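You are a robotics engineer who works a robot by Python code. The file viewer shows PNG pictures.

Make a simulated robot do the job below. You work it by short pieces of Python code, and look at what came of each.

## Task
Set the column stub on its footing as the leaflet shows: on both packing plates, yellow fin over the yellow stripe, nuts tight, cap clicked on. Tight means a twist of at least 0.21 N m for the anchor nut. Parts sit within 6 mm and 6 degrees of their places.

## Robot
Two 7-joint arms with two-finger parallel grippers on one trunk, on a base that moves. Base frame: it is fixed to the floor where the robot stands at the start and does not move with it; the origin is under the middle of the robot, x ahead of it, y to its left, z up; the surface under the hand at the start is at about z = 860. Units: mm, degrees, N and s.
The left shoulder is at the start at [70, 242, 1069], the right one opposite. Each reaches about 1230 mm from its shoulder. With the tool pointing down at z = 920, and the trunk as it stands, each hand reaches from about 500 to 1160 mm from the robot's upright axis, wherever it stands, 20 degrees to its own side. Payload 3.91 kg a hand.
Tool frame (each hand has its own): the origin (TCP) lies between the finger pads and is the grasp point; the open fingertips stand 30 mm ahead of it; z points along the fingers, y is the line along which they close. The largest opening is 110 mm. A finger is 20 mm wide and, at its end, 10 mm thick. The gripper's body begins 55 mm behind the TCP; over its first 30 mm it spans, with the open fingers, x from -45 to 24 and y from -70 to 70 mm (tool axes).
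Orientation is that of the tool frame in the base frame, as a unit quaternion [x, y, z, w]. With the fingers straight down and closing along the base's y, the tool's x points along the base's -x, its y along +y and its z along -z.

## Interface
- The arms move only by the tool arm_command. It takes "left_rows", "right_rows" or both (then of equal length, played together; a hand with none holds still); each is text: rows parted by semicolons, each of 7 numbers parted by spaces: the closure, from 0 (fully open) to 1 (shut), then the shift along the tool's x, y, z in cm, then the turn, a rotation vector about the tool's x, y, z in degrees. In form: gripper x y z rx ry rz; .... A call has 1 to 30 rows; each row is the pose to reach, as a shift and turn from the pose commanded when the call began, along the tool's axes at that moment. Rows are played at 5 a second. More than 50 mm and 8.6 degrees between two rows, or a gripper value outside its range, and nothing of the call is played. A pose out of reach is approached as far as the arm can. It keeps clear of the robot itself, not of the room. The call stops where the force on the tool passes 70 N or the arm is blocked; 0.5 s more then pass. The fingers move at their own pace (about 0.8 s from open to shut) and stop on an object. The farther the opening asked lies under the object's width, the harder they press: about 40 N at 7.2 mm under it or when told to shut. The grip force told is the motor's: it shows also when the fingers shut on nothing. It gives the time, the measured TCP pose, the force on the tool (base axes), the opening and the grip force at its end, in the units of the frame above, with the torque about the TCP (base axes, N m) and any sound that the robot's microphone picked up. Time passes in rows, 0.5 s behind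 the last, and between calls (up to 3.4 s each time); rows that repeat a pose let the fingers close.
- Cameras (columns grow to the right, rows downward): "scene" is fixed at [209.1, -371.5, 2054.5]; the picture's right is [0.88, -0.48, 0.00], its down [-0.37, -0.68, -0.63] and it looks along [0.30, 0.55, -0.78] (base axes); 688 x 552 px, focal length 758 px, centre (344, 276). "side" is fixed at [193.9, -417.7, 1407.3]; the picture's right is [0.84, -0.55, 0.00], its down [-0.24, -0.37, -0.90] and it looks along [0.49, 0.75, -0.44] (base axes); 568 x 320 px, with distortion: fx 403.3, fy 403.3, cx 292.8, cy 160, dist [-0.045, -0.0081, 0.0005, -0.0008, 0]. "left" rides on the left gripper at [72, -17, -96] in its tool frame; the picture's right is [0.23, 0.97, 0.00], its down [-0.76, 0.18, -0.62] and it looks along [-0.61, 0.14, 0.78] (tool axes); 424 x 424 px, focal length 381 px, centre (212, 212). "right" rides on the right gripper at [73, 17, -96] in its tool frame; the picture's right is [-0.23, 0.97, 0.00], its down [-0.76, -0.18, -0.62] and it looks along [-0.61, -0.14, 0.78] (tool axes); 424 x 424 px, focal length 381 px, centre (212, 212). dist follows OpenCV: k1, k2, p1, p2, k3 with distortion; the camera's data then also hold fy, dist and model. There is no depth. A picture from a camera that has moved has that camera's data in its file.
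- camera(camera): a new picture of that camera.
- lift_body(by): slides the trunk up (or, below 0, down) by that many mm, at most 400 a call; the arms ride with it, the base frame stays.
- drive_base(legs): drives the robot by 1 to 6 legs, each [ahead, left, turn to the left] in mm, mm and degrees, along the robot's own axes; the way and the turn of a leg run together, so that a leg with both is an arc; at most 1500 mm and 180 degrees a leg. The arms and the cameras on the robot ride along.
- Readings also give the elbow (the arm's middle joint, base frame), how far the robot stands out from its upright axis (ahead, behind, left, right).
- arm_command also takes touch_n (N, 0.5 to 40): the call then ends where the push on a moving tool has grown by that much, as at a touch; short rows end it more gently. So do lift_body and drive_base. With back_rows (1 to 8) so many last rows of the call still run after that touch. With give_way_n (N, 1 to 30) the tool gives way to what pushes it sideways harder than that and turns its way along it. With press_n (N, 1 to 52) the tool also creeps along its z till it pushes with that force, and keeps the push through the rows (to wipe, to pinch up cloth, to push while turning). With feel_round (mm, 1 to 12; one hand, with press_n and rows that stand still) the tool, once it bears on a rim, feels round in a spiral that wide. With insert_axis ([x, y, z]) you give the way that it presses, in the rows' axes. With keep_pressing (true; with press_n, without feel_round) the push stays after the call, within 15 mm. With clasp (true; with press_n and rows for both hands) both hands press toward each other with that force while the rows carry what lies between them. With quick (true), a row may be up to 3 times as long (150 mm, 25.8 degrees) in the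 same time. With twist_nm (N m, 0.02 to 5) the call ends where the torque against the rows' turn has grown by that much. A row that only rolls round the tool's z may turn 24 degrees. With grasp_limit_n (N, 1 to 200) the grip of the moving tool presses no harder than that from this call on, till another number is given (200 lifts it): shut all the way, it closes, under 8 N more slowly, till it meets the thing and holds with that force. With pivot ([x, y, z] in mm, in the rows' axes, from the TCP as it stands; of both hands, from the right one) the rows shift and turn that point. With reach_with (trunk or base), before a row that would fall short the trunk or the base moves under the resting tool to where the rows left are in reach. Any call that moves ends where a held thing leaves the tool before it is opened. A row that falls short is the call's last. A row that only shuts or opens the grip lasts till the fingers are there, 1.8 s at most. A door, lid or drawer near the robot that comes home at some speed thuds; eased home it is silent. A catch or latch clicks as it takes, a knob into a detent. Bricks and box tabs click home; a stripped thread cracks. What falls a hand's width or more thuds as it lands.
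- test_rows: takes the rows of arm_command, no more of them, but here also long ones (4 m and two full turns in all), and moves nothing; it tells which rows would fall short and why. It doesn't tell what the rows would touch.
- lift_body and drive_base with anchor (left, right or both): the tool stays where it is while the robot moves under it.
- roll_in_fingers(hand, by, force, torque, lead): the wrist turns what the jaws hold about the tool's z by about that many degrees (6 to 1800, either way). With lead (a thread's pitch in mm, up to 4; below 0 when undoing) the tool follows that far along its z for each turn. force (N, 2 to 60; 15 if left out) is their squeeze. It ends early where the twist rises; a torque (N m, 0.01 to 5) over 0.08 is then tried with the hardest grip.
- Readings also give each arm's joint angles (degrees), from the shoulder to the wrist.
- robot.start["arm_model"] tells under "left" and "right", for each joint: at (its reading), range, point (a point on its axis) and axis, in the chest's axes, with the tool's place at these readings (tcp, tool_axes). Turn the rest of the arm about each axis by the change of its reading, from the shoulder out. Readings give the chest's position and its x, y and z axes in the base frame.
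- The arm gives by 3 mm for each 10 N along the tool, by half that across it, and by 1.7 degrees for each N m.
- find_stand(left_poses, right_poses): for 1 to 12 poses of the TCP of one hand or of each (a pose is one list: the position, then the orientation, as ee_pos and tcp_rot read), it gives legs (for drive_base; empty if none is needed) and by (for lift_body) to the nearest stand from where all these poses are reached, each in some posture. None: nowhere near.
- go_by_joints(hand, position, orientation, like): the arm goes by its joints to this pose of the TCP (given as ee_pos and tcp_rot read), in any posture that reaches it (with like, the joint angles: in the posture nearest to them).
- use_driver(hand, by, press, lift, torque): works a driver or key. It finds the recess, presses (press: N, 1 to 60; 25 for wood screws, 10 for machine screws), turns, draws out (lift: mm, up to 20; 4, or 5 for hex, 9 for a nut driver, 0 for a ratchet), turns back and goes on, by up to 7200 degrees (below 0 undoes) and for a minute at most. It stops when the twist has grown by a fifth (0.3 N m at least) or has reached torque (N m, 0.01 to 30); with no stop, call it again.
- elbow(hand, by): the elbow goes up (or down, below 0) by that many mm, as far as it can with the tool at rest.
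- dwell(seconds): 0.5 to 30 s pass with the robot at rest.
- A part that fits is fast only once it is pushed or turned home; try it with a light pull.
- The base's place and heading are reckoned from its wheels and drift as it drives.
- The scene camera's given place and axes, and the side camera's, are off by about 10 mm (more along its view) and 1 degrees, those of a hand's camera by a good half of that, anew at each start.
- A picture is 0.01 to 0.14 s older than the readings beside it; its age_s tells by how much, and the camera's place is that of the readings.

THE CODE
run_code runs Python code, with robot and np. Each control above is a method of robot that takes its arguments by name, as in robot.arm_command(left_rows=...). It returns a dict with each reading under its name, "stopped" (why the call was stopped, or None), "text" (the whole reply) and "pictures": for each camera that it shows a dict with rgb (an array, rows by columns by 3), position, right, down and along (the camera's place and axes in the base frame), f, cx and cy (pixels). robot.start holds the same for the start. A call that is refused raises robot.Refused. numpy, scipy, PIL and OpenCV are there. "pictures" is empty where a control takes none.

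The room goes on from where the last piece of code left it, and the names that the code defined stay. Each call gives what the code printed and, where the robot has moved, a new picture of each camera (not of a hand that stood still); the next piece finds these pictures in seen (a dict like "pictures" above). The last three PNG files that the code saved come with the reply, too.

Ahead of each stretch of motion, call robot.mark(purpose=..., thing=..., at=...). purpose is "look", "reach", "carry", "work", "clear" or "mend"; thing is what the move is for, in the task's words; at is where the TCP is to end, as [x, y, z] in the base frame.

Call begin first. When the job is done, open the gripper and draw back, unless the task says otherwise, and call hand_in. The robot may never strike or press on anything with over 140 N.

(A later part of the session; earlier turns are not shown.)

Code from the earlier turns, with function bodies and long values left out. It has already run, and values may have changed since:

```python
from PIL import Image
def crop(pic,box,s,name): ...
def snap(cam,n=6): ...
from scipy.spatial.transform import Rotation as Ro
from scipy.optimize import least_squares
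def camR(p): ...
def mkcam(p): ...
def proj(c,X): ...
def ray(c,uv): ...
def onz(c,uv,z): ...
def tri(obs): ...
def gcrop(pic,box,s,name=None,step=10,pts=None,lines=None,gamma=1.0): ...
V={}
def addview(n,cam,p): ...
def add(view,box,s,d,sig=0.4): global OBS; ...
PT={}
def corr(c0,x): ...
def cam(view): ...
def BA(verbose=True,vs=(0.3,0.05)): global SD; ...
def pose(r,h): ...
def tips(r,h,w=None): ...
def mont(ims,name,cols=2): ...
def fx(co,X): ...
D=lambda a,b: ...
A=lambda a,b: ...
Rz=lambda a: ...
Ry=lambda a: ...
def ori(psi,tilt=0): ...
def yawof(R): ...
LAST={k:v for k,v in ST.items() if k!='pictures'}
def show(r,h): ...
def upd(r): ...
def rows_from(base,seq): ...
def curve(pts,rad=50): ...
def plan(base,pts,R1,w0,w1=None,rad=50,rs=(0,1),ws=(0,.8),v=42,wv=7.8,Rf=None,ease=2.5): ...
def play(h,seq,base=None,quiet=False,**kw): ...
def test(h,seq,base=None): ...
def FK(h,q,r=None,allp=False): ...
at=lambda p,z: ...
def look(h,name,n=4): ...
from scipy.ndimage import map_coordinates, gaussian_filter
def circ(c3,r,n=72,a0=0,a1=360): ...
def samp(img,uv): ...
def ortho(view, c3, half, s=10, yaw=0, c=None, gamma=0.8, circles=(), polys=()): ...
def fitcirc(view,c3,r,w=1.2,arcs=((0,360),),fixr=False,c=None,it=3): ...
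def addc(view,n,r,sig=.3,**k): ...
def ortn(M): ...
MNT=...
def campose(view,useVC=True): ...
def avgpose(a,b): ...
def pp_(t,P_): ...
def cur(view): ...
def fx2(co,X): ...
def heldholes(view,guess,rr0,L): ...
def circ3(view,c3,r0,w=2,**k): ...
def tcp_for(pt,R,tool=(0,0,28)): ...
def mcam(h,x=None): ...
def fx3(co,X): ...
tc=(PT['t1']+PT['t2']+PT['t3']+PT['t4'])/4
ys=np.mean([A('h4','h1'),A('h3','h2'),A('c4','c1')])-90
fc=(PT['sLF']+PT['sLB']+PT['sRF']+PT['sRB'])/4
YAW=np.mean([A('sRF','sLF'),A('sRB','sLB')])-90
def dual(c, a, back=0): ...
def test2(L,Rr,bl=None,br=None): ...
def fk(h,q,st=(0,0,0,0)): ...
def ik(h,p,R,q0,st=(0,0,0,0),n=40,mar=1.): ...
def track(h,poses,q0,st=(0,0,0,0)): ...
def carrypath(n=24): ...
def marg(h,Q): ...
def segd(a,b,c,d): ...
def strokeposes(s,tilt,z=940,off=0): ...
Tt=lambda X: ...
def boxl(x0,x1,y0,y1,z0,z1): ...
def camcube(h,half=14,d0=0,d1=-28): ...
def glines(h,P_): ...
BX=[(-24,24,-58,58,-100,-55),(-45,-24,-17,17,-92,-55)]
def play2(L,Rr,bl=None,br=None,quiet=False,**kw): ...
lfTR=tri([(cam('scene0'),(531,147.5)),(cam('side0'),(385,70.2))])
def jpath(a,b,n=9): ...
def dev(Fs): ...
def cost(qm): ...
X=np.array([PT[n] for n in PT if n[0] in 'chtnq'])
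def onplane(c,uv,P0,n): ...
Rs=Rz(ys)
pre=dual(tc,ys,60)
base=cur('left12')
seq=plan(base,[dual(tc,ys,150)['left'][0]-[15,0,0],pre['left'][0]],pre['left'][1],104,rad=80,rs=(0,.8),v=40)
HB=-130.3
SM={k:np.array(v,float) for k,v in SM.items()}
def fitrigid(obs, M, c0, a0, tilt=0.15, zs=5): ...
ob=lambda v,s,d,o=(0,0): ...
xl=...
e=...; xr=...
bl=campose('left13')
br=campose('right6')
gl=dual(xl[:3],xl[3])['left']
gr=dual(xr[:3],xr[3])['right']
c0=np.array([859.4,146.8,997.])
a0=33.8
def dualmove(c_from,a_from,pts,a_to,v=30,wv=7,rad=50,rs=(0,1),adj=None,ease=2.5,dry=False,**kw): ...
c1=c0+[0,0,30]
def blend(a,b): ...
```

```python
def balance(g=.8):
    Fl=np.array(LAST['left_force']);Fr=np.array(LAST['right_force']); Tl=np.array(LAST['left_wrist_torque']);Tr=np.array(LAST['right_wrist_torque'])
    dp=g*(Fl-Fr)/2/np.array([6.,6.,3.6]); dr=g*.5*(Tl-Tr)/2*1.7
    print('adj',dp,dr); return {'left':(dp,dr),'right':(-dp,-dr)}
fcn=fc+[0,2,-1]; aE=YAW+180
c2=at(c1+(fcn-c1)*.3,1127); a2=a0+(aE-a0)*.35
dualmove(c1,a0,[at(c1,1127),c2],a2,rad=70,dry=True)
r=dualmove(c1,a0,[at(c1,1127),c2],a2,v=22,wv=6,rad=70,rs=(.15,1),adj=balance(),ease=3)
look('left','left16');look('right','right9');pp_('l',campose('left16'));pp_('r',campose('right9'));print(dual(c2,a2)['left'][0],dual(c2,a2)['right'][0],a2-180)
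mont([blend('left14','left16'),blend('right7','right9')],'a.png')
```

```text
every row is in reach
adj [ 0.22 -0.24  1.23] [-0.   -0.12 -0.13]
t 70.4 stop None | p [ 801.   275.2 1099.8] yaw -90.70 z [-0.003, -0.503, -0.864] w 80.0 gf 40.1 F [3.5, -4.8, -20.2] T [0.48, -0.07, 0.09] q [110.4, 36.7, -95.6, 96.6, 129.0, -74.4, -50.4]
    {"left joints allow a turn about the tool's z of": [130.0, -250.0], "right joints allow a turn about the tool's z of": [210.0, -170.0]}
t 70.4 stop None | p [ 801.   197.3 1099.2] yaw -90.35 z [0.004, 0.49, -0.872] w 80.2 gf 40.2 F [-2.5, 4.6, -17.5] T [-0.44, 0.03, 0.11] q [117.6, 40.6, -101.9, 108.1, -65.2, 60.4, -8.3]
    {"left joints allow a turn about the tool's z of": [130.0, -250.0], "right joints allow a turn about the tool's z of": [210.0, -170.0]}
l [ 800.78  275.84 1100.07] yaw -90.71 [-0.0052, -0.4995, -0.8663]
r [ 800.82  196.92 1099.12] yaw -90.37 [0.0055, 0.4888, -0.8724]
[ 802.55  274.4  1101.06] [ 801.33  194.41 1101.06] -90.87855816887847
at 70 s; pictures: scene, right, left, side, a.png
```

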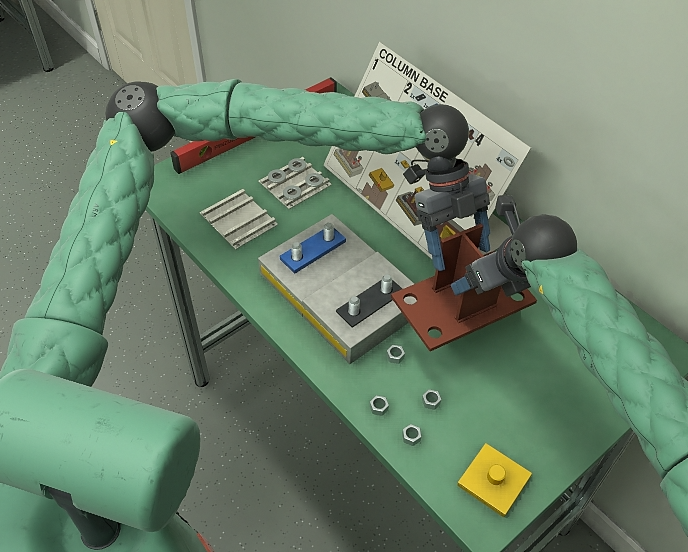

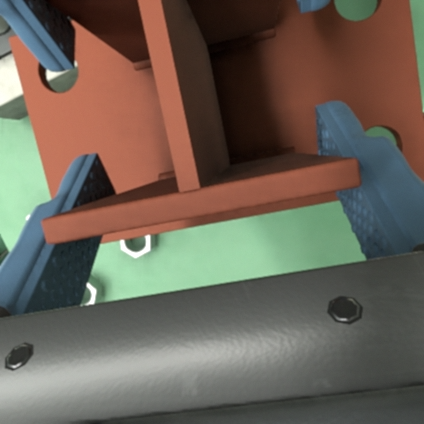

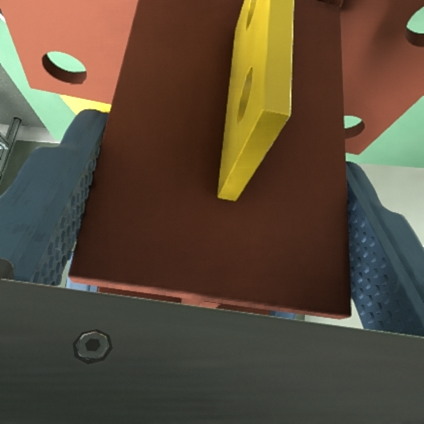

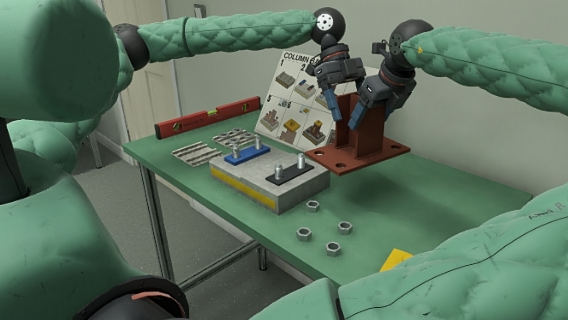

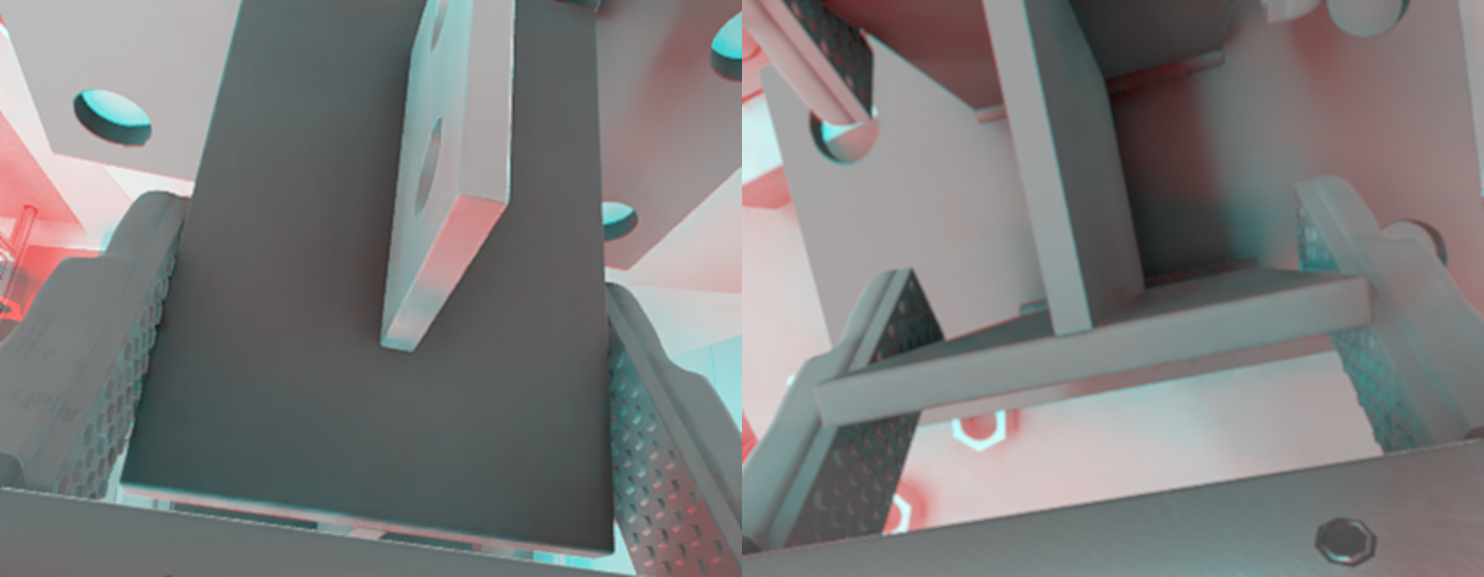

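```python
c3_=at(c1+(fcn-c1)*.68,1127); a3=a0+(aE-a0)*.70
r=dualmove(c2,a2,[c3_],a3,v=22,wv=6,adj=balance(),ease=3)
dF=np.linalg.norm(np.array(r['left_force'])-np.array(r['right_force']))/2
if r['stopped'] is None and dF<12:
    c4=at(fcn,1108)
    r=dualmove(c3_,a3,[at(fcn,1124),c4],aE,v=22,wv=6,rad=15,rs=(0,.9),adj=balance(),ease=3)
look('left','left17');look('right','right10');pp_('l',campose('left17'));pp_('r',campose('right10'));print(dual(c4,aE)['left'][0],dual(c4,aE)['right'][0],aE-180)
look('scene','scene5');look('side','side5')
mont([blend('left14','left17'),blend('right7','right10')],'a.png')
```

```text
adj [ 0.4  -0.63 -0.3 ] [ 0.31 -0.03 -0.01]
t 73.3 stop None | p [ 696.6  371.6 1100.9] yaw -35.38 z [0.404, -0.293, -0.867] w 80.0 gf 40.0 F [7.0, -2.3, -17.7] T [-0.07, -0.14, 0.14] q [126.1, 53.4, -108.9, 119.4, 107.3, -59.6, 11.4]
    {"left joints allow a turn about the tool's z of": [180.0, -180.0], "right joints allow a turn about the tool's z of": [270.0, -120.0]}
t 73.3 stop None | p [ 760.3  327.  1099.1] yaw -35.01 z [-0.411, 0.284, -0.866] w 80.2 gf 40.2 F [-7.1, 2.1, -21.1] T [-0.07, -0.14, 0.07] q [106.2, 23.6, -89.9, 90.0, -49.6, 81.5, -61.1]
    {"left joints allow a turn about the tool's z of": [180.0, -180.0], "right joints allow a turn about the tool's z of": [270.0, -120.0]}
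adj [ 0.94 -0.29  0.38] [0.   0.   0.02]
t 76.2 stop None | p [ 630.8  435.2 1080.9] yaw 12.09 z [0.498, 0.103, -0.861] w 80.1 gf 39.7 F [4.5, 5.1, -18.6] T [0.05, -0.28, 0.13] q [135.6, 57.6, -117.9, 130.7, 86.6, -70.8, 67.2]
    {"left joints allow a turn about the tool's z of": [230.0, -100.0], "right joints allow a turn about the tool's z of": [310.0, -70.0]}
t 76.2 stop None | p [ 704.8  451.3 1079.3] yaw 12.53 z [-0.491, -0.112, -0.864] w 80.2 gf 40.3 F [-3.7, -4.4, -19.5] T [0.01, 0.2, 0.15] q [102.0, 3.0, -86.5, 71.6, -50.5, 104.1, -100.0]
    {"left joints allow a turn about the tool's z of": [230.0, -100.0], "right joints allow a turn about the tool's z of": [310.0, -70.0]}
l [ 629.6   434.6  1080.49] yaw 12.20 [0.497, 0.103, -0.8616]
r [ 703.71  449.95 1079.86] yaw 12.42 [-0.491, -0.111, -0.864]
[ 628.72  430.61 1082.06] [ 707.02  447.05 1082.06] 11.861262374632986
at 76 s; pictures: scene, right, left, side, a.png
```

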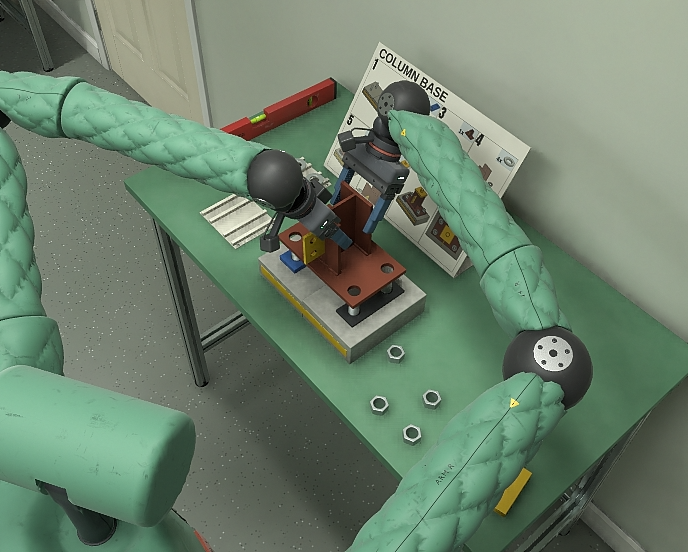

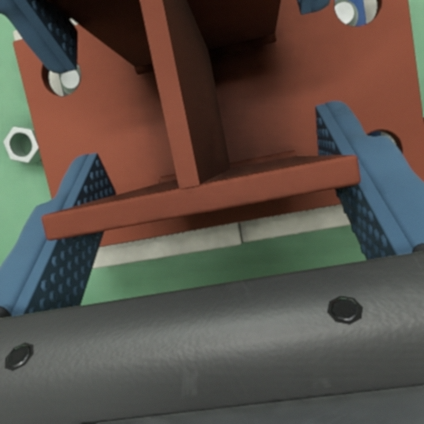

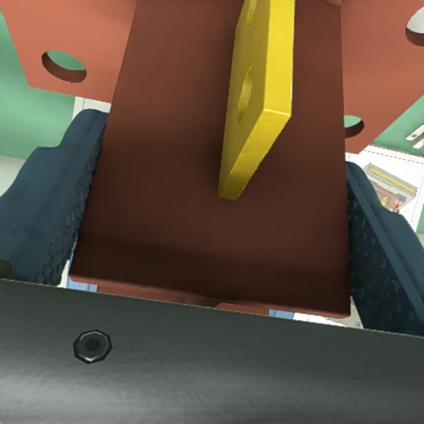

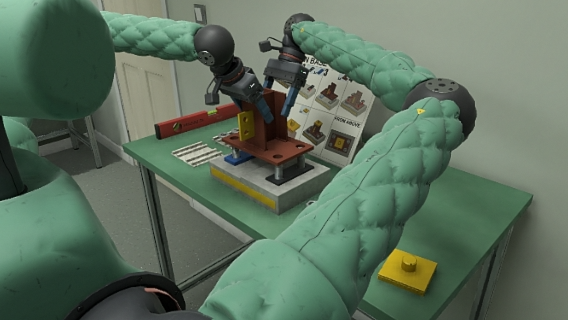

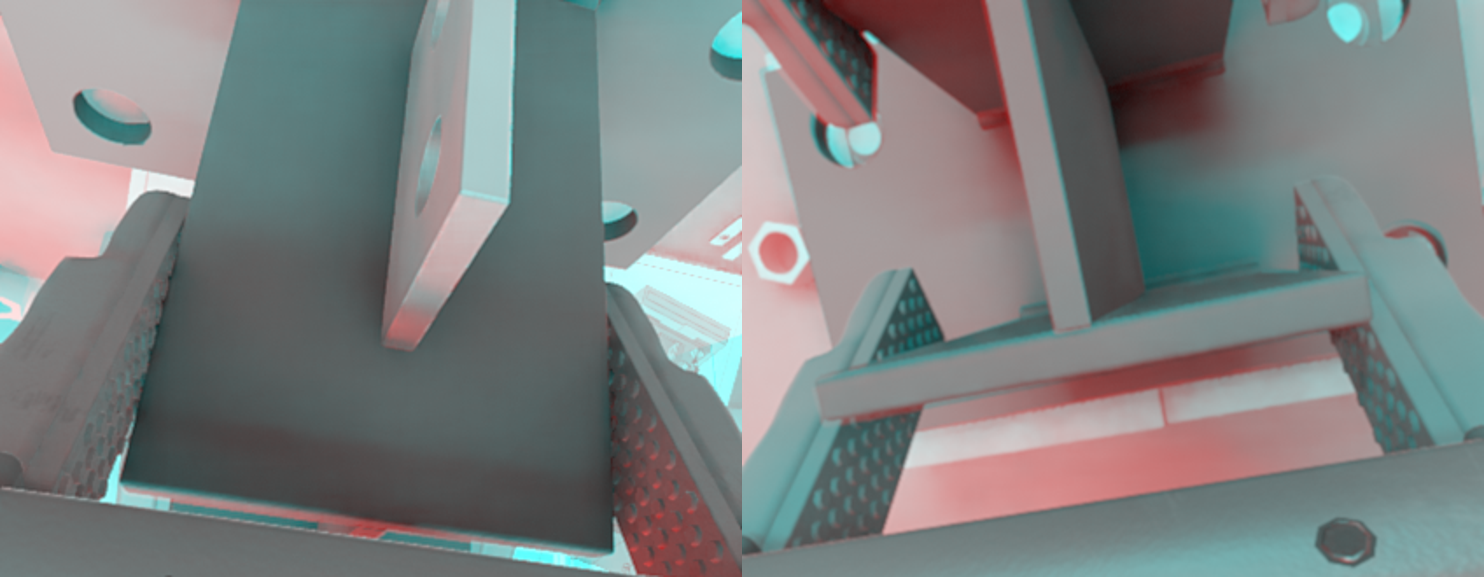

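```python
p=V['right10'][2]; SS=np.array([PT[n] for n in('sLF','sLB','sRF','sRB')])
mont([gcrop(p,(5,30,95,110),8,gamma=.7,pts=proj(cam('right10'),SS)),gcrop(p,(310,0,400,80),8,gamma=.7,pts=proj(cam('right10'),SS))],'a.png')
gcrop(V['scene5'][2],(270,175,420,325),8,'b.png',gamma=.7,pts=proj(cam('scene5'),SS))
gcrop(V['side5'][2],(210,85,320,190),10,'c.png',gamma=.6,pts=proj(cam('side5'),SS))
```

```text
at 76 s; pictures: a.png, b.png, c.png
```

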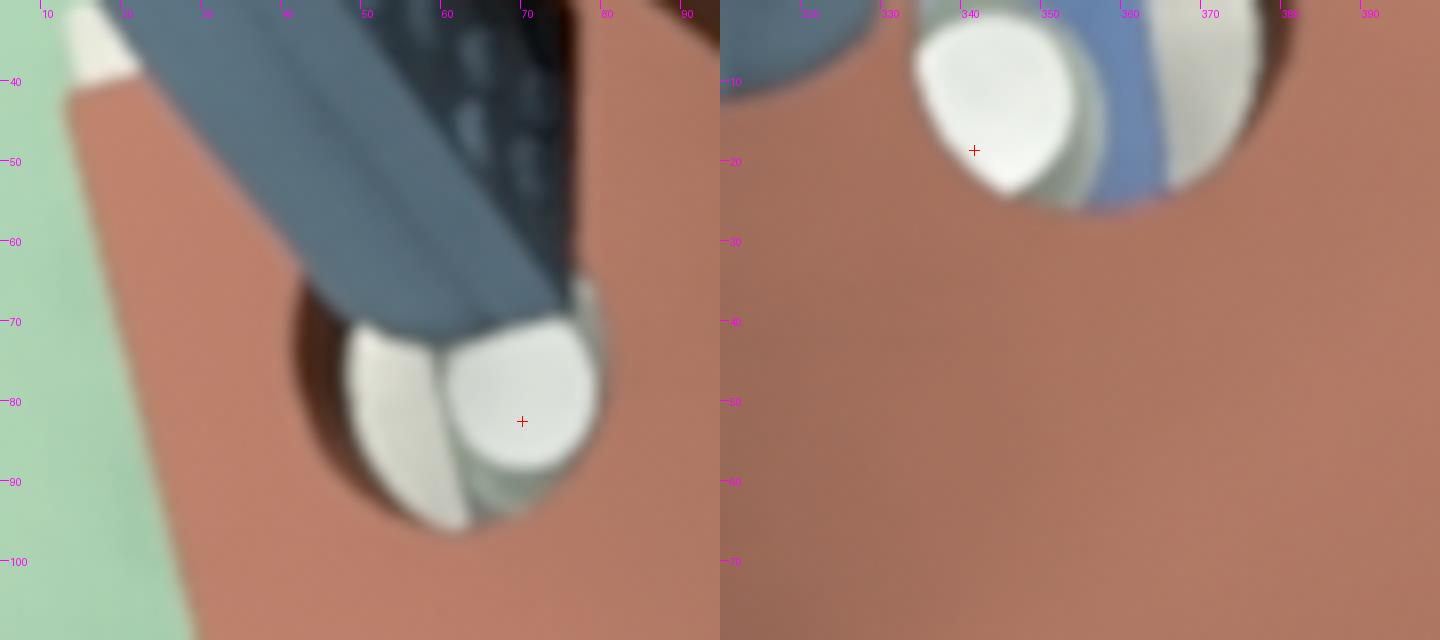

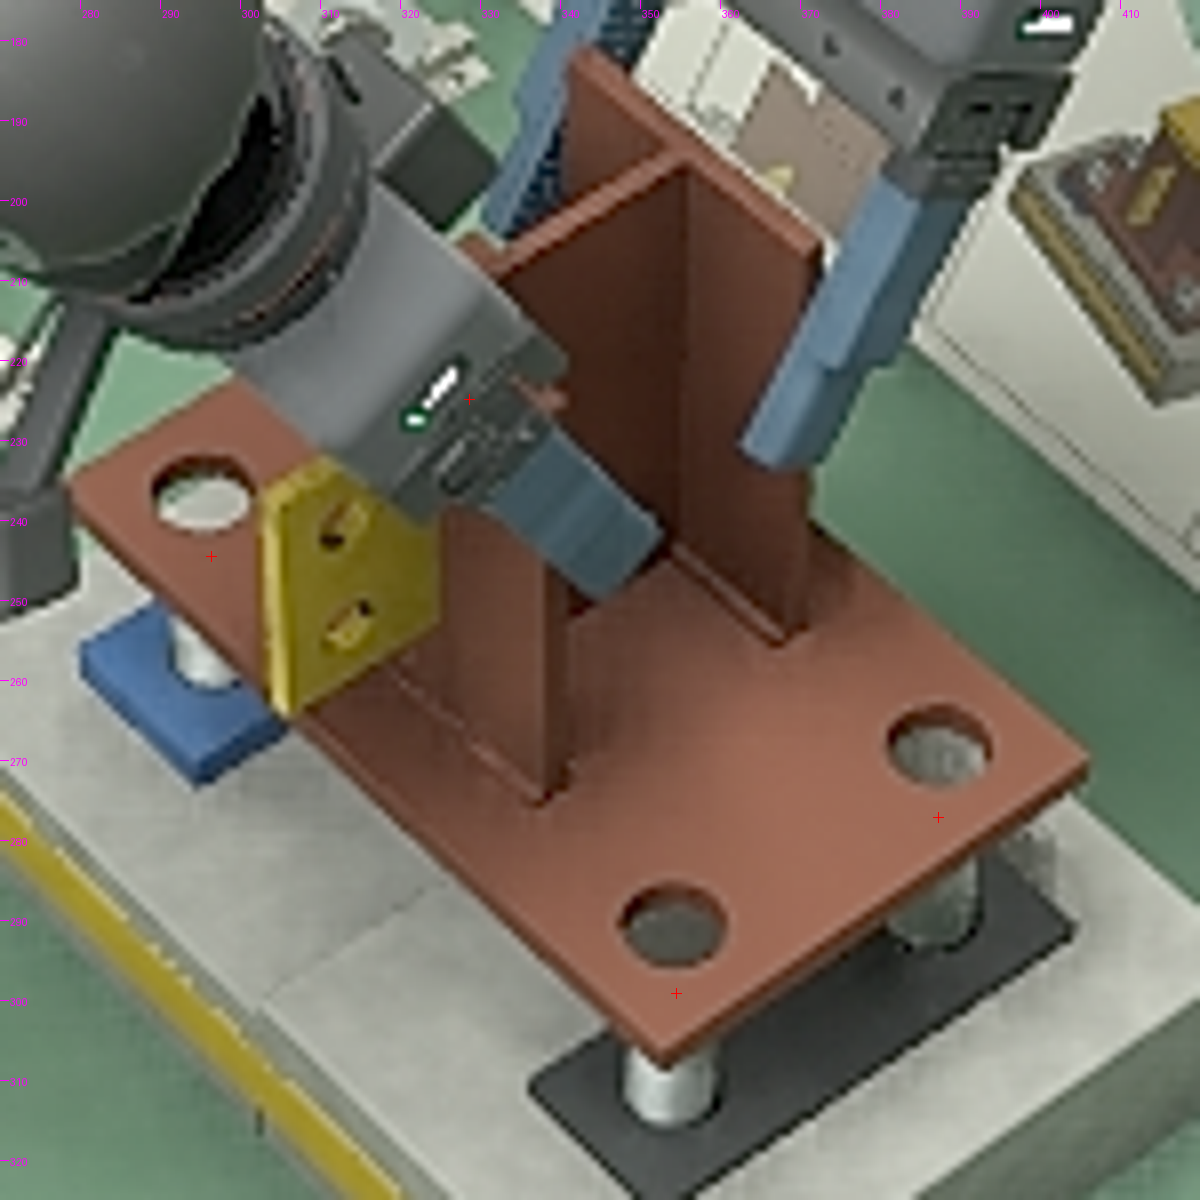

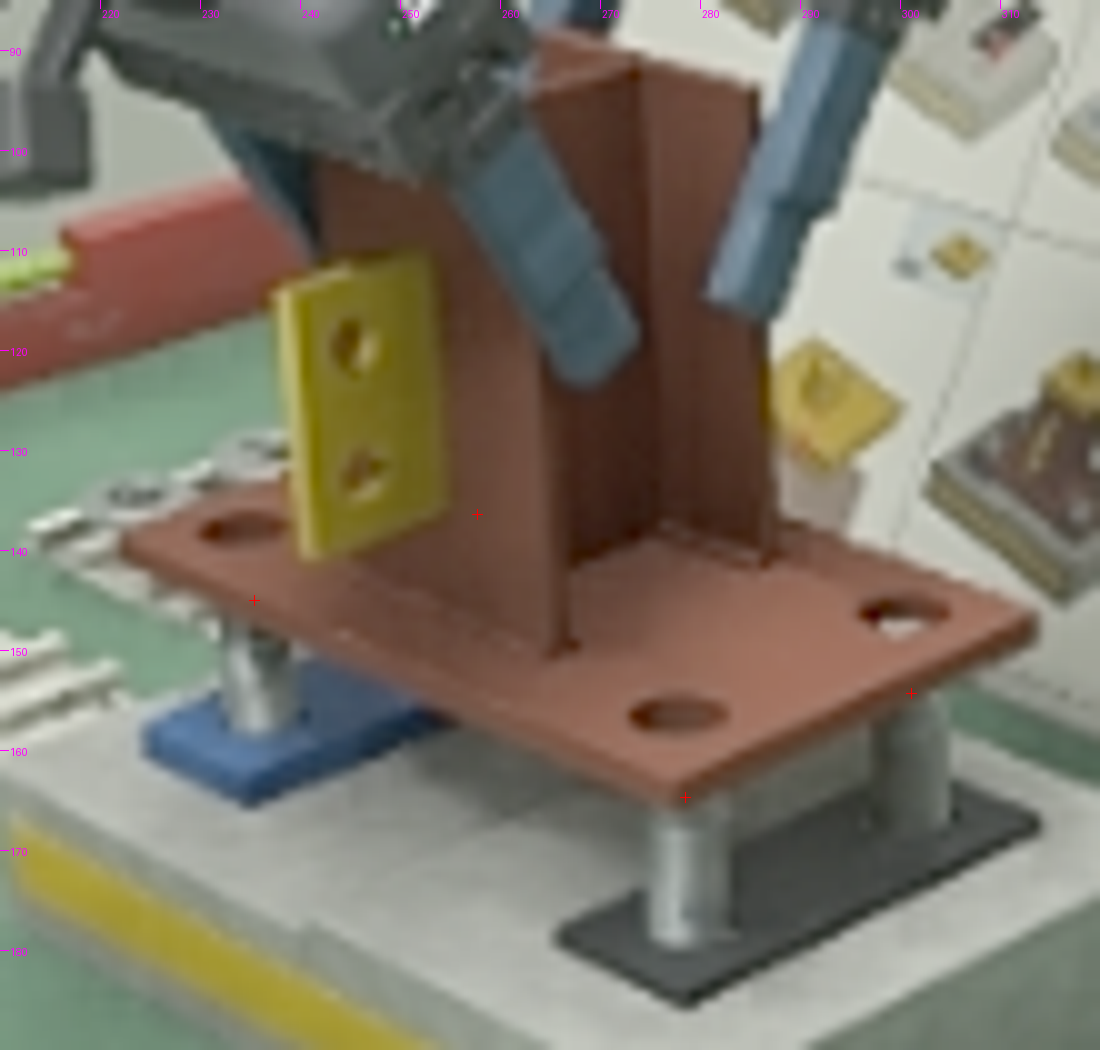

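```python
o=ob('scene5',8,dict(h3=(204,494),h2=(673,926),h1=(940,746),c3=(66,479),c2=(662,1050),c1=(1091,756),t4=(590,46),t1=(824,243)),(270,175))+ob('side5',10,dict(h3=(245,527),h2=(679,715),h1=(905,611),c3=(119,535),c2=(681,782),c1=(1040,611)),(210,85))
x,e,Rm=fitrigid(o,SM,c4,aE,tilt=1);print(x,e,fc,aE)
for h,s in(('h3','sLF'),('h4','sLB'),('h2','sRF'),('h1','sRB')): print(s,PT[s]-(x[:3]+Rm@SM[h]))
c=cam('right10')
def pair(uv1,uv2,z,L):
    a,b=onz(c,uv1,z),onz(c,uv2,z); k=L/np.linalg.norm(a-b); return c['C']+(a-c['C'])*k,c['C']+(b-c['C'])*k
S_=pair((70,78),(343,13.3),954,170);H_=pair((61.3,75.2),(357.8,4.2),976,170)
print(S_,H_)
s1=fitcirc('right10',S_[0],6,w=1,arcs=((-80,110),),fixr=True);s2=fitcirc('right10',S_[1],6,w=1,arcs=((30,230),),fixr=True)
h1=fitcirc('right10',H_[0],12,w=1,arcs=((-90,60),),fixr=True);h2=fitcirc('right10',H_[1],12,w=1,arcs=((-80,100),),fixr=True)
print(s1,s2,h1,h2,s1[0]-h1[0],s2[0]-h2[0],sep='\n')
```

```text
[ 667.31  441.19 1105.57  191.75   -0.22   -0.75] 0.3196785264276698 [667.87 436.83 955.03] 191.861262374633
sLF [ -1.32  -4.11 -18.94]
sLB [ -1.34  -3.98 -19.9 ]
sRF [ -0.98  -4.05 -20.06]
sRB [ -1.02  -3.9  -20.99]
(array([643.42, 345.6 , 956.09]), array([608.54, 511.98, 956.09])) (array([645.25, 349.29, 974.4 ]), array([610.28, 515.65, 974.4 ]))
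(array([643.92, 345.75, 956.09]), 6, np.float64(0.04532431502359158), np.int64(38))
(array([608.56, 512.17, 956.09]), 6, np.float64(0.09922749775428974), np.int64(32))
(array([645.16, 349.16, 974.4 ]), 12, np.float64(0.052682532210387656), np.int64(26))
(array([609.28, 515.59, 974.4 ]), 12, np.float64(0.05700463653273502), np.int64(31))
[ -1.24  -3.41 -18.31]
[ -0.72  -3.42 -18.31]
at 76 s; pictures: none, as the robot has not moved
```

```python
adj=balance()
adj={h:(adj[h][0]+np.array([1.0,0.2,.4 if h=='left' else -.4]),adj[h][1]+np.array([0,.55,0])) for h in adj}
c5=c4+[-1.1,-3.7,-54]
r=dualmove(c4,aE,[at(c5,1100),c5],aE,v=4.5,rad=4,adj=adj,ease=1.5,touch_n=14)
look('left','left18');look('right','right11');pp_('l',campose('left18'));pp_('r',campose('right11'))
```

```text
adj [0.55 0.63 0.1 ] [ 0.01 -0.16 -0.01]
t 79.5 stop stopped in row 14 (right hand): the force on the tool changed by as much as was asked; the commanded pose now lies on the row's line, as far along as the tool got | p [ 630.6  429.5 1034.9] yaw 12.09 z [0.485, 0.102, -0.869] w 80.1 gf 39.8 F [1.1, -1.2, -11.7] T [0.07, -0.13, -0.35] q [132.5, 57.2, -119.9, 132.1, 82.2, -68.9, 69.8]
    {"left joints allow a turn about the tool's z of": [240.0, -100.0], "right joints allow a turn about the tool's z of": [310.0, -70.0], 'stopped in row 14 (right hand)': "the force on the tool changed by as much as was asked; the commanded pose now lies on the row's line, as far along as the tool got"}
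t 79.5 stop stopped in row 14 (right hand): the force on the tool changed by as much as was asked; the commanded pose now lies on the row's line, as far along as the tool got | p [ 706.3  445.8 1032.8] yaw 12.28 z [-0.498, -0.11, -0.86] w 80.2 gf 40.3 F [0.2, -1.2, -17.3] T [0.44, 0.31, 0.37] q [99.2, 3.8, -87.8, 73.4, -52.2, 101.8, -100.6]
    {"left joints allow a turn about the tool's z of": [240.0, -100.0], "right joints allow a turn about the tool's z of": [310.0, -70.0], 'stopped in row 14 (right hand)': "the force on the tool changed by as much as was asked; the commanded pose now lies on the row's line, as far along as the tool got"}
l [ 630.58  430.26 1035.12] yaw 12.05 [0.4858, 0.1043, -0.8678]
r [ 704.88  446.71 1033.3 ] yaw 12.31 [-0.4977, -0.1087, -0.8605]
at 79 s; pictures: scene, right, left, side
```

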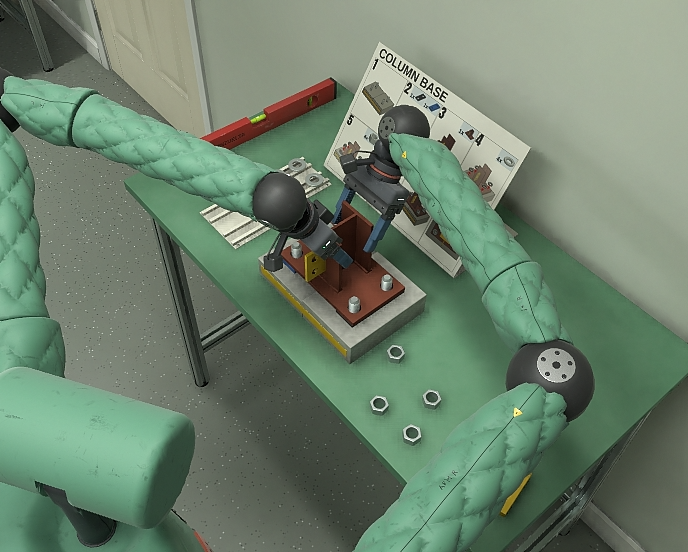

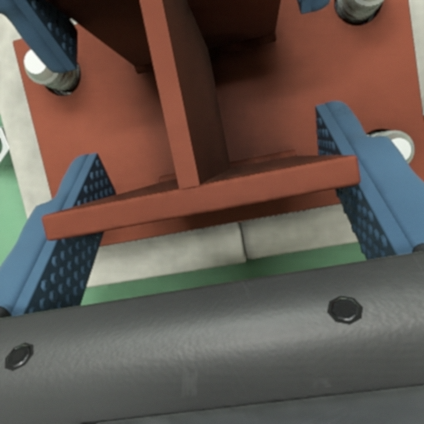

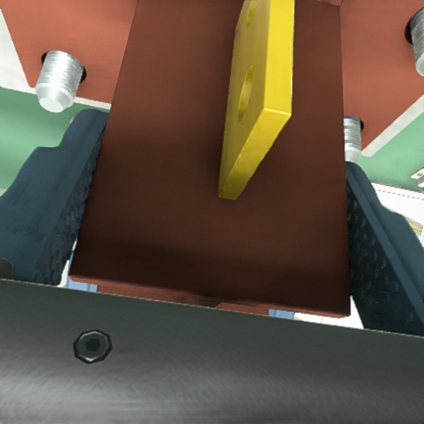

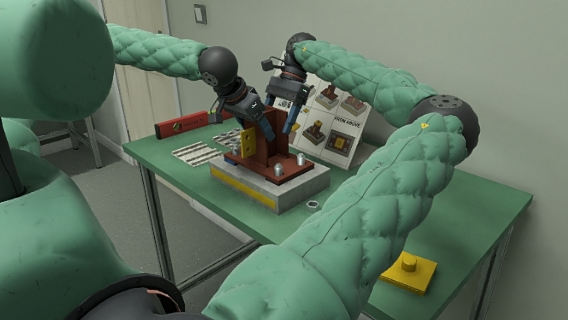

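```python
bl=cur('left18');br=cur('right11')
r=play2([(bl[0]-[0,0,z],bl[1],0) for z in(1.6,3.2)],[(br[0]-[0,0,z],br[1],0) for z in(2.1,4.2)],bl,br)
from scipy.optimize import minimize
def hexp(c,a,af=30): return np.array([c+af/np.sqrt(3)*Rz(a+30+60*k)[:,0] for k in range(7)])
def fithex(view,c,af=30,a0=None):
    img=V[view][2]['rgbf'].min(2)[...,None].repeat(3,2); cm=cam(view); t=np.linspace(-6,6,7)
    def sc_(x):
        n=np.array([Rz(x[2]+60*k)[:,0] for k in range(6)]); tt=np.array([Rz(x[2]+60*k)[:,1] for k in range(6)])
        E=np.array([x[0],x[1],c[2]])+n[:,None]*x[3]/2+tt[:,None]*t[None,:,None]
        return -(samp(img,proj(cm,E-n[:,None]*.8))-samp(img,proj(cm,E+n[:,None]*.8))).mean()
    best=min((minimize(sc_,[c[0],c[1],a,af],method='Nelder-Mead',options=dict(xatol=.02,fatol=.01,initial_simplex=np.array([c[0],c[1],a,af])+np.r_[np.zeros((1,4)),np.diag([1,1,8,1.])])) for a in((0,20,40) if a0 is None else (a0,))),key=lambda s:s.fun)
    return best.x,best.fun
def samp(img,uv): return np.stack([map_coordinates(img[...,k],[uv[...,1]-.5,uv[...,0]-.5],order=1,mode='nearest') for k in range(3)],-1)
ims=[]
for v,n in[('right4','n2'),('right5','n2'),('right1','n4'),('right10','n1'),('left12','n3'),('left12','n2'),('scene0','n1'),('scene0','n2'),('scene0','n3'),('scene0','n4')]:
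    c_=PT[n]+(np.array([-1.5,1,0]) if v=='right10' else 0)
    x,f=fithex(v,c_); print(v,n,x[:2],x[:2]-PT[n][:2],'flat normal %.1f af %.1f'%(x[2]%60,x[3]),round(f)); ims.append(ortho(v,PT[n],25,6,polys=[hexp(at(x,PT[n][2]),x[2],x[3])]))
mont(ims,'a.png',4)
from scipy.ndimage import spline_filter
def samp(img,uv): return np.stack([map_coordinates(img[...,k],[uv[...,1]-.5,uv[...,0]-.5],order=3,mode='nearest',prefilter=False) for k in range(3)],-1)
```

```text
t 80.3 stop None | p [ 629.   430.1 1034.1] yaw 12.25 z [0.484, 0.106, -0.868] w 80.1 gf 40.4 F [2.5, 3.0, -2.9] T [-0.28, 0.26, -0.14] q [132.3, 57.3, -119.8, 132.1, 82.0, -68.9, 70.0]
    {"left joints allow a turn about the tool's z of": [240.0, -100.0], "right joints allow a turn about the tool's z of": [310.0, -70.0]}
t 80.3 stop None | p [ 704.8  445.3 1032.7] yaw 12.39 z [-0.498, -0.11, -0.86] w 80.2 gf 39.6 F [-0.8, -2.8, -6.8] T [0.33, -0.17, -0.08] q [99.1, 3.8, -87.8, 73.3, -52.3, 101.9, -100.7]
    {"left joints allow a turn about the tool's z of": [240.0, -100.0], "right joints allow a turn about the tool's z of": [310.0, -70.0]}
right4 n2 [692.57 143.3 ] [-0.91 -1.27] flat normal 46.8 af 29.2 -93
right5 n2 [693.49 144.8 ] [0.02 0.22] flat normal 47.9 af 29.2 -94
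right1 n4 [625.65 101.8 ] [-0.51 -0.19] flat normal 37.1 af 29.5 -57
right10 n1 [684.62 257.49] [-1.68  1.68] flat normal 50.6 af 29.2 -76
left12 n3 [605.69 177.39] [ 0.44 -0.37] flat normal 49.5 af 29.2 -82
left12 n2 [693.36 144.86] [-0.11  0.28] flat normal 48.0 af 29.1 -65
scene0 n1 [685.91 255.51] [-0.39 -0.3 ] flat normal 51.3 af 28.8 -73
scene0 n2 [692.94 143.92] [-0.54 -0.65] flat normal 48.5 af 28.8 -71
scene0 n3 [605.06 177.15] [-0.19 -0.61] flat normal 49.2 af 28.9 -81
scene0 n4 [625.64 101.53] [-0.52 -0.45] flat normal 36.1 af 28.9 -83
at 80 s; pictures: scene, side, a.png
```

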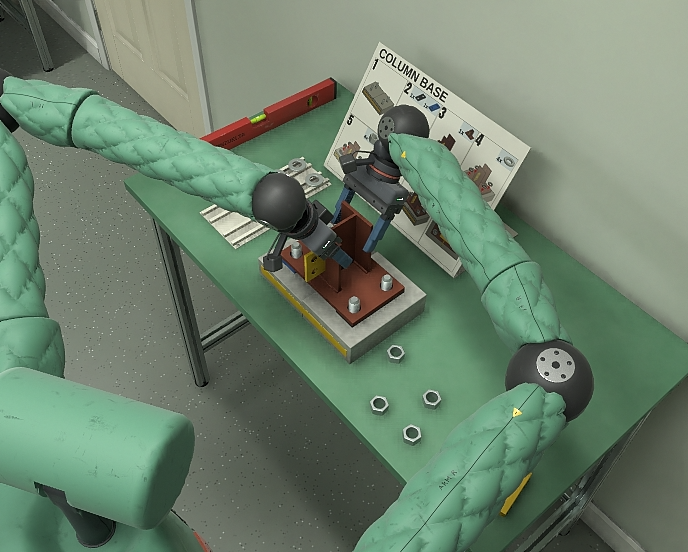

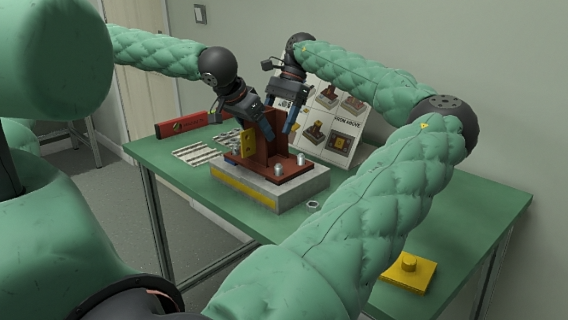

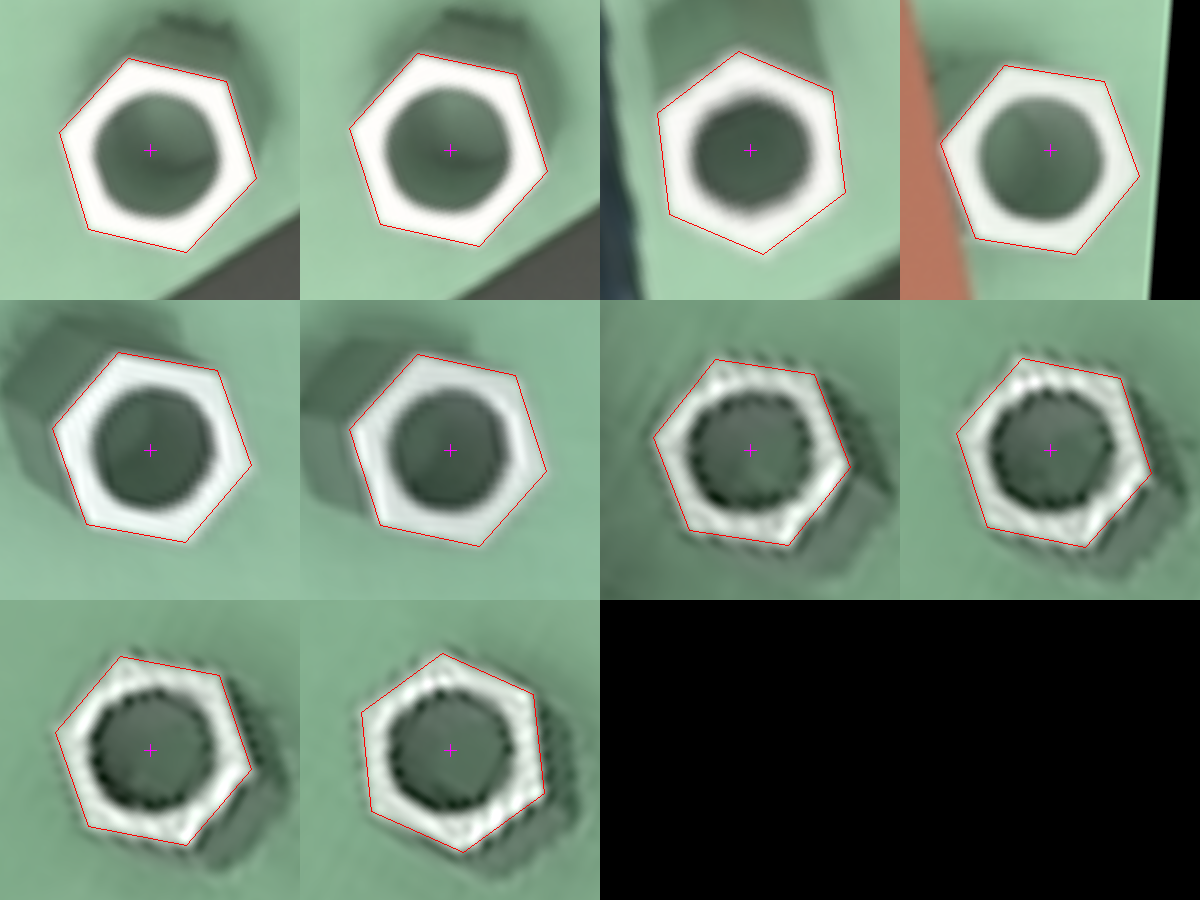

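```python
def boxpts(b,step=4):
    ax=[np.linspace(b[2*i],b[2*i+1],max(2,int((b[2*i+1]-b[2*i])/step)+1)) for i in range(3)]
    G=np.stack(np.meshgrid(*ax,indexing='ij'),-1); m=np.zeros(G.shape[:3],bool); m[[0,-1]]=1;m[:,[0,-1]]=1;m[:,:,[0,-1]]=1
    return G[m]
GP={}
for h in('left','right'):
    cy=np.concatenate([circ([0,0,z],38,40) for z in range(-150,-99,10)]+[circ([0,0,z],50,40) for z in(-170,-190,-210)])
    GP[h]=np.concatenate([boxpts(b) for b in BX]+[MNT[h][0]+boxpts((-13,13,-13,13,-30,-1))@MNT[h][1].T,cy])
FC=np.array([667.2,438.3,1059.5])
SB=[(-40,-33,-40,40,-130,0),(33,40,-40,40,-130,0),(-40,40,-3,3,-130,0),(-86,-40,-3,3,-102,-29)]
def dbox(X,b):
    b=np.array(b,float).reshape(3,2); q=np.maximum(b[:,0]-X,X-b[:,1]); return (np.linalg.norm(np.maximum(q,0),axis=1)+np.minimum(q.max(1),0)).min()
lx=PT['lfL']-PT['lfR'];ly=lfTR-PT['lfR'];LR=ortn(np.array([lx/np.linalg.norm(lx),ly/np.linalg.norm(ly),np.cross(lx,ly)/np.linalg.norm(np.cross(lx,ly))]).T)
def clr(h,p,R,w):
    F=np.concatenate([boxpts((-10,10,w/2,w/2+10,5,30)),boxpts((-10,10,w/2,w/2+15,-55,5))]); F=np.concatenate([F,F*[1,-1,1]])
    X=p+np.concatenate([GP[h],F])@R.T; Y=(X-FC)@Rz(YAW)
    return min(dbox(Y,b) for b in SB),dbox((X-PT['lfR'])@LR,(0,np.linalg.norm(lx),0,np.linalg.norm(ly),-2,2))
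def clrs(h,seq): 
    c=np.array([clr(h,*s) for s in seq]); print('clear: stub %.0f (row %d) leaflet %.0f, rows %d'%(c[:,0].min(),c[:,0].argmin(),c[:,1].min(),len(seq))); return c.min()
bl=avgpose(campose('left18'),pose(LAST,'left'));br=avgpose(campose('right11'),pose(LAST,'right'))
DR=np.array([-1.,1.5,0])
Rw=ori(YAW,15); gw=tcp_for(PT['wFR']+DR-[0,0,2],Rw,(-2,0,27.5))
Rn=ori(18,12); gn=tcp_for(PT['n2']+[0,1,-8],Rn,(0,0,25))
a=bl[0]-bl[1][:,2]*115
L=[(*bl,104)]+plan(bl,[a,np.array([610,600,1110.]),at(gw,1030),gw+[0,0,40]],Rw,104,52,rad=[35,80,60],rs=(.25,.9),ws=(.3,.8),v=40)
a=br[0]-br[1][:,2]*115
Rr=[(*br,104)]+plan(br,[a,np.array([740,290,1120.]),at(gn,1040),gn+[0,0,45]],Rn,104,46,rad=[35,80,60],rs=(.15,.8),ws=(.3,.8),v=40)
print([round(clr('left',*s)[0]) for s in L],[round(clr('right',*s)[0]) for s in Rr]);clrs('left',L);clrs('right',Rr)
n=max(len(L),len(Rr)); L+=[L[-1]]*(n-len(L)); Rr+=[Rr[-1]]*(n-len(Rr))
test2(L,Rr,bl,br)
for s,h,t,a0_ in[('sRF','right',12,-22),('sRB','right',12,-14),('sLF','left',-15,-14),('sLB','left',-15,-22)]:
    print(s,[round(clr(h,tcp_for(at(PT[s]+DR,941),ori(a,t),(0,0,25)),ori(a,t),40)[0]) for a in np.arange(a0_+20,a0_-141,-10)])
for s,t,aa in[('sLB',15,(12,25,35,45,60)),('sRB',15,(12,0,-10,-20,-35)),('sLF',-15,(12,0,-10,-20,-35)),('sRF',-15,(12,25,35,45,60))]:
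    print(s,aa,[round(clr('left',tcp_for(at(PT[s]+DR,931),ori(a,t),(-2*np.sign(t),0,27.5)),ori(a,t),52)[0]) for a in aa])
```

```text
[12, 12, 12, 22, 53, 47, 36, 34, 62, 95, 119, 144, 158, 171, 177, 177, 177] [12, 12, 12, 20, 51, 49, 41, 40, 67, 101, 134, 157, 177, 190, 190, 190, 190]
clear: stub 12 (row 0) leaflet 103, rows 17
clear: stub 12 (row 0) leaflet 171, rows 17
every row is in reach
sRF [-2, 5, 12, 17, 12, 9, 10, 10, 11, 17, 23, 25, 22, 17, 13, 6, -1]
sRB [-2, 5, 13, 17, 13, 9, 10, 10, 11, 16, 24, 27, 22, 17, 13, 6, -1]
sLF [3, 10, 14, 17, 17, 17, 18, 21, 22, 21, 19, 17, 17, 17, 14, 9, 1]
sLB [2, 10, 14, 17, 17, 17, 19, 21, 22, 21, 18, 17, 17, 17, 14, 10, 2]
sLB (12, 25, 35, 45, 60) [-3, 5, 7, 12, 6]
sRB (12, 0, -10, -20, -35) [-3, 4, 7, 11, 20]
sLF (12, 0, -10, -20, -35) [-3, 5, 7, 12, 16]
sRF (12, 25, 35, 45, 60) [-3, 6, 8, 13, 16]
at 80 s; pictures: scene, side
```

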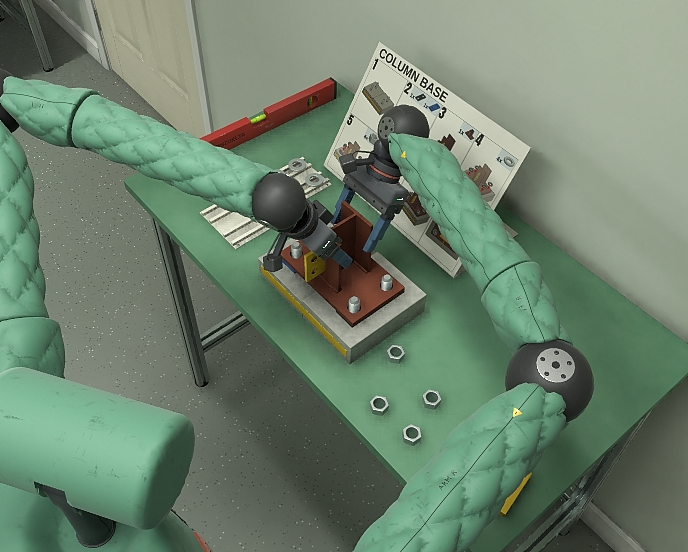

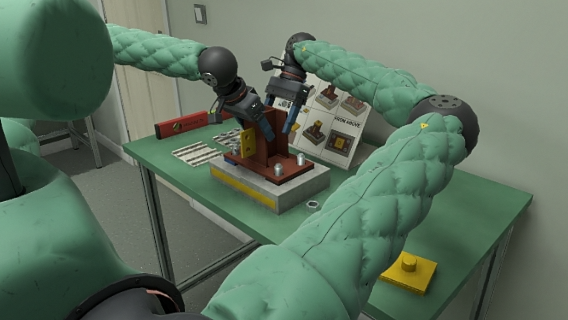

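```python
Rn=ori(18,15); gn=tcp_for(PT['n2']+[0,1,-8],Rn,(0,0,25))
a=br[0]-br[1][:,2]*115
Rr=[(*br,104)]+plan(br,[a,np.array([740,290,1120.]),at(gn,1040),gn+[0,0,45]],Rn,104,46,rad=[35,80,60],rs=(.15,.8),ws=(.3,.8),v=40)
robot.mark(purpose='clear',thing='column stub',at=(gw+[0,0,40]).tolist())
r=play2(L,Rr,bl,br)
look('left','left19');look('right','right12');pp_('l',campose('left19'));pp_('r',campose('right12'));print(gw,gn)
look('scene','scene6');look('side','side6')
mont([gcrop(V['scene6'][2],(255,185,430,370),4,gamma=.7),gcrop(V['side6'][2],(205,95,335,220),5.5,gamma=.6)],'a.png')
```

```text
t 86.5 stop None | p [704.7 717.1 935.9] yaw 11.72 z [-0.255, -0.056, -0.965] w 53.2 gf 0.1 F [0.6, 0.7, -0.5] T [0.03, -0.02, 0.01] q [117.4, 54.0, -124.5, 86.1, 111.8, -93.4, 20.1]
    {"left joints allow a turn about the tool's z of": [190.0, -150.0], "right joints allow a turn about the tool's z of": [300.0, -70.0]}
t 86.5 stop None | p [697.5 147.1 933.4] yaw 17.67 z [-0.252, -0.083, -0.964] w 47.0 gf 0.0 F [-0.4, -0.3, -0.5] T [-0.01, 0.01, 0.02] q [100.2, 36.7, -96.0, 114.0, -68.0, 90.5, -104.0]
    {"left joints allow a turn about the tool's z of": [190.0, -150.0], "right joints allow a turn about the tool's z of": [300.0, -70.0]}
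l [704.38 716.81 936.18] yaw 11.78 [-0.252, -0.0559, -0.9661]
r [696.88 146.55 933.17] yaw 17.54 [-0.2521, -0.0818, -0.9642]
[703.78 720.94 898.75] [699.63 147.58 890.9 ]
at 87 s; pictures: scene, right, left, side, a.png
```

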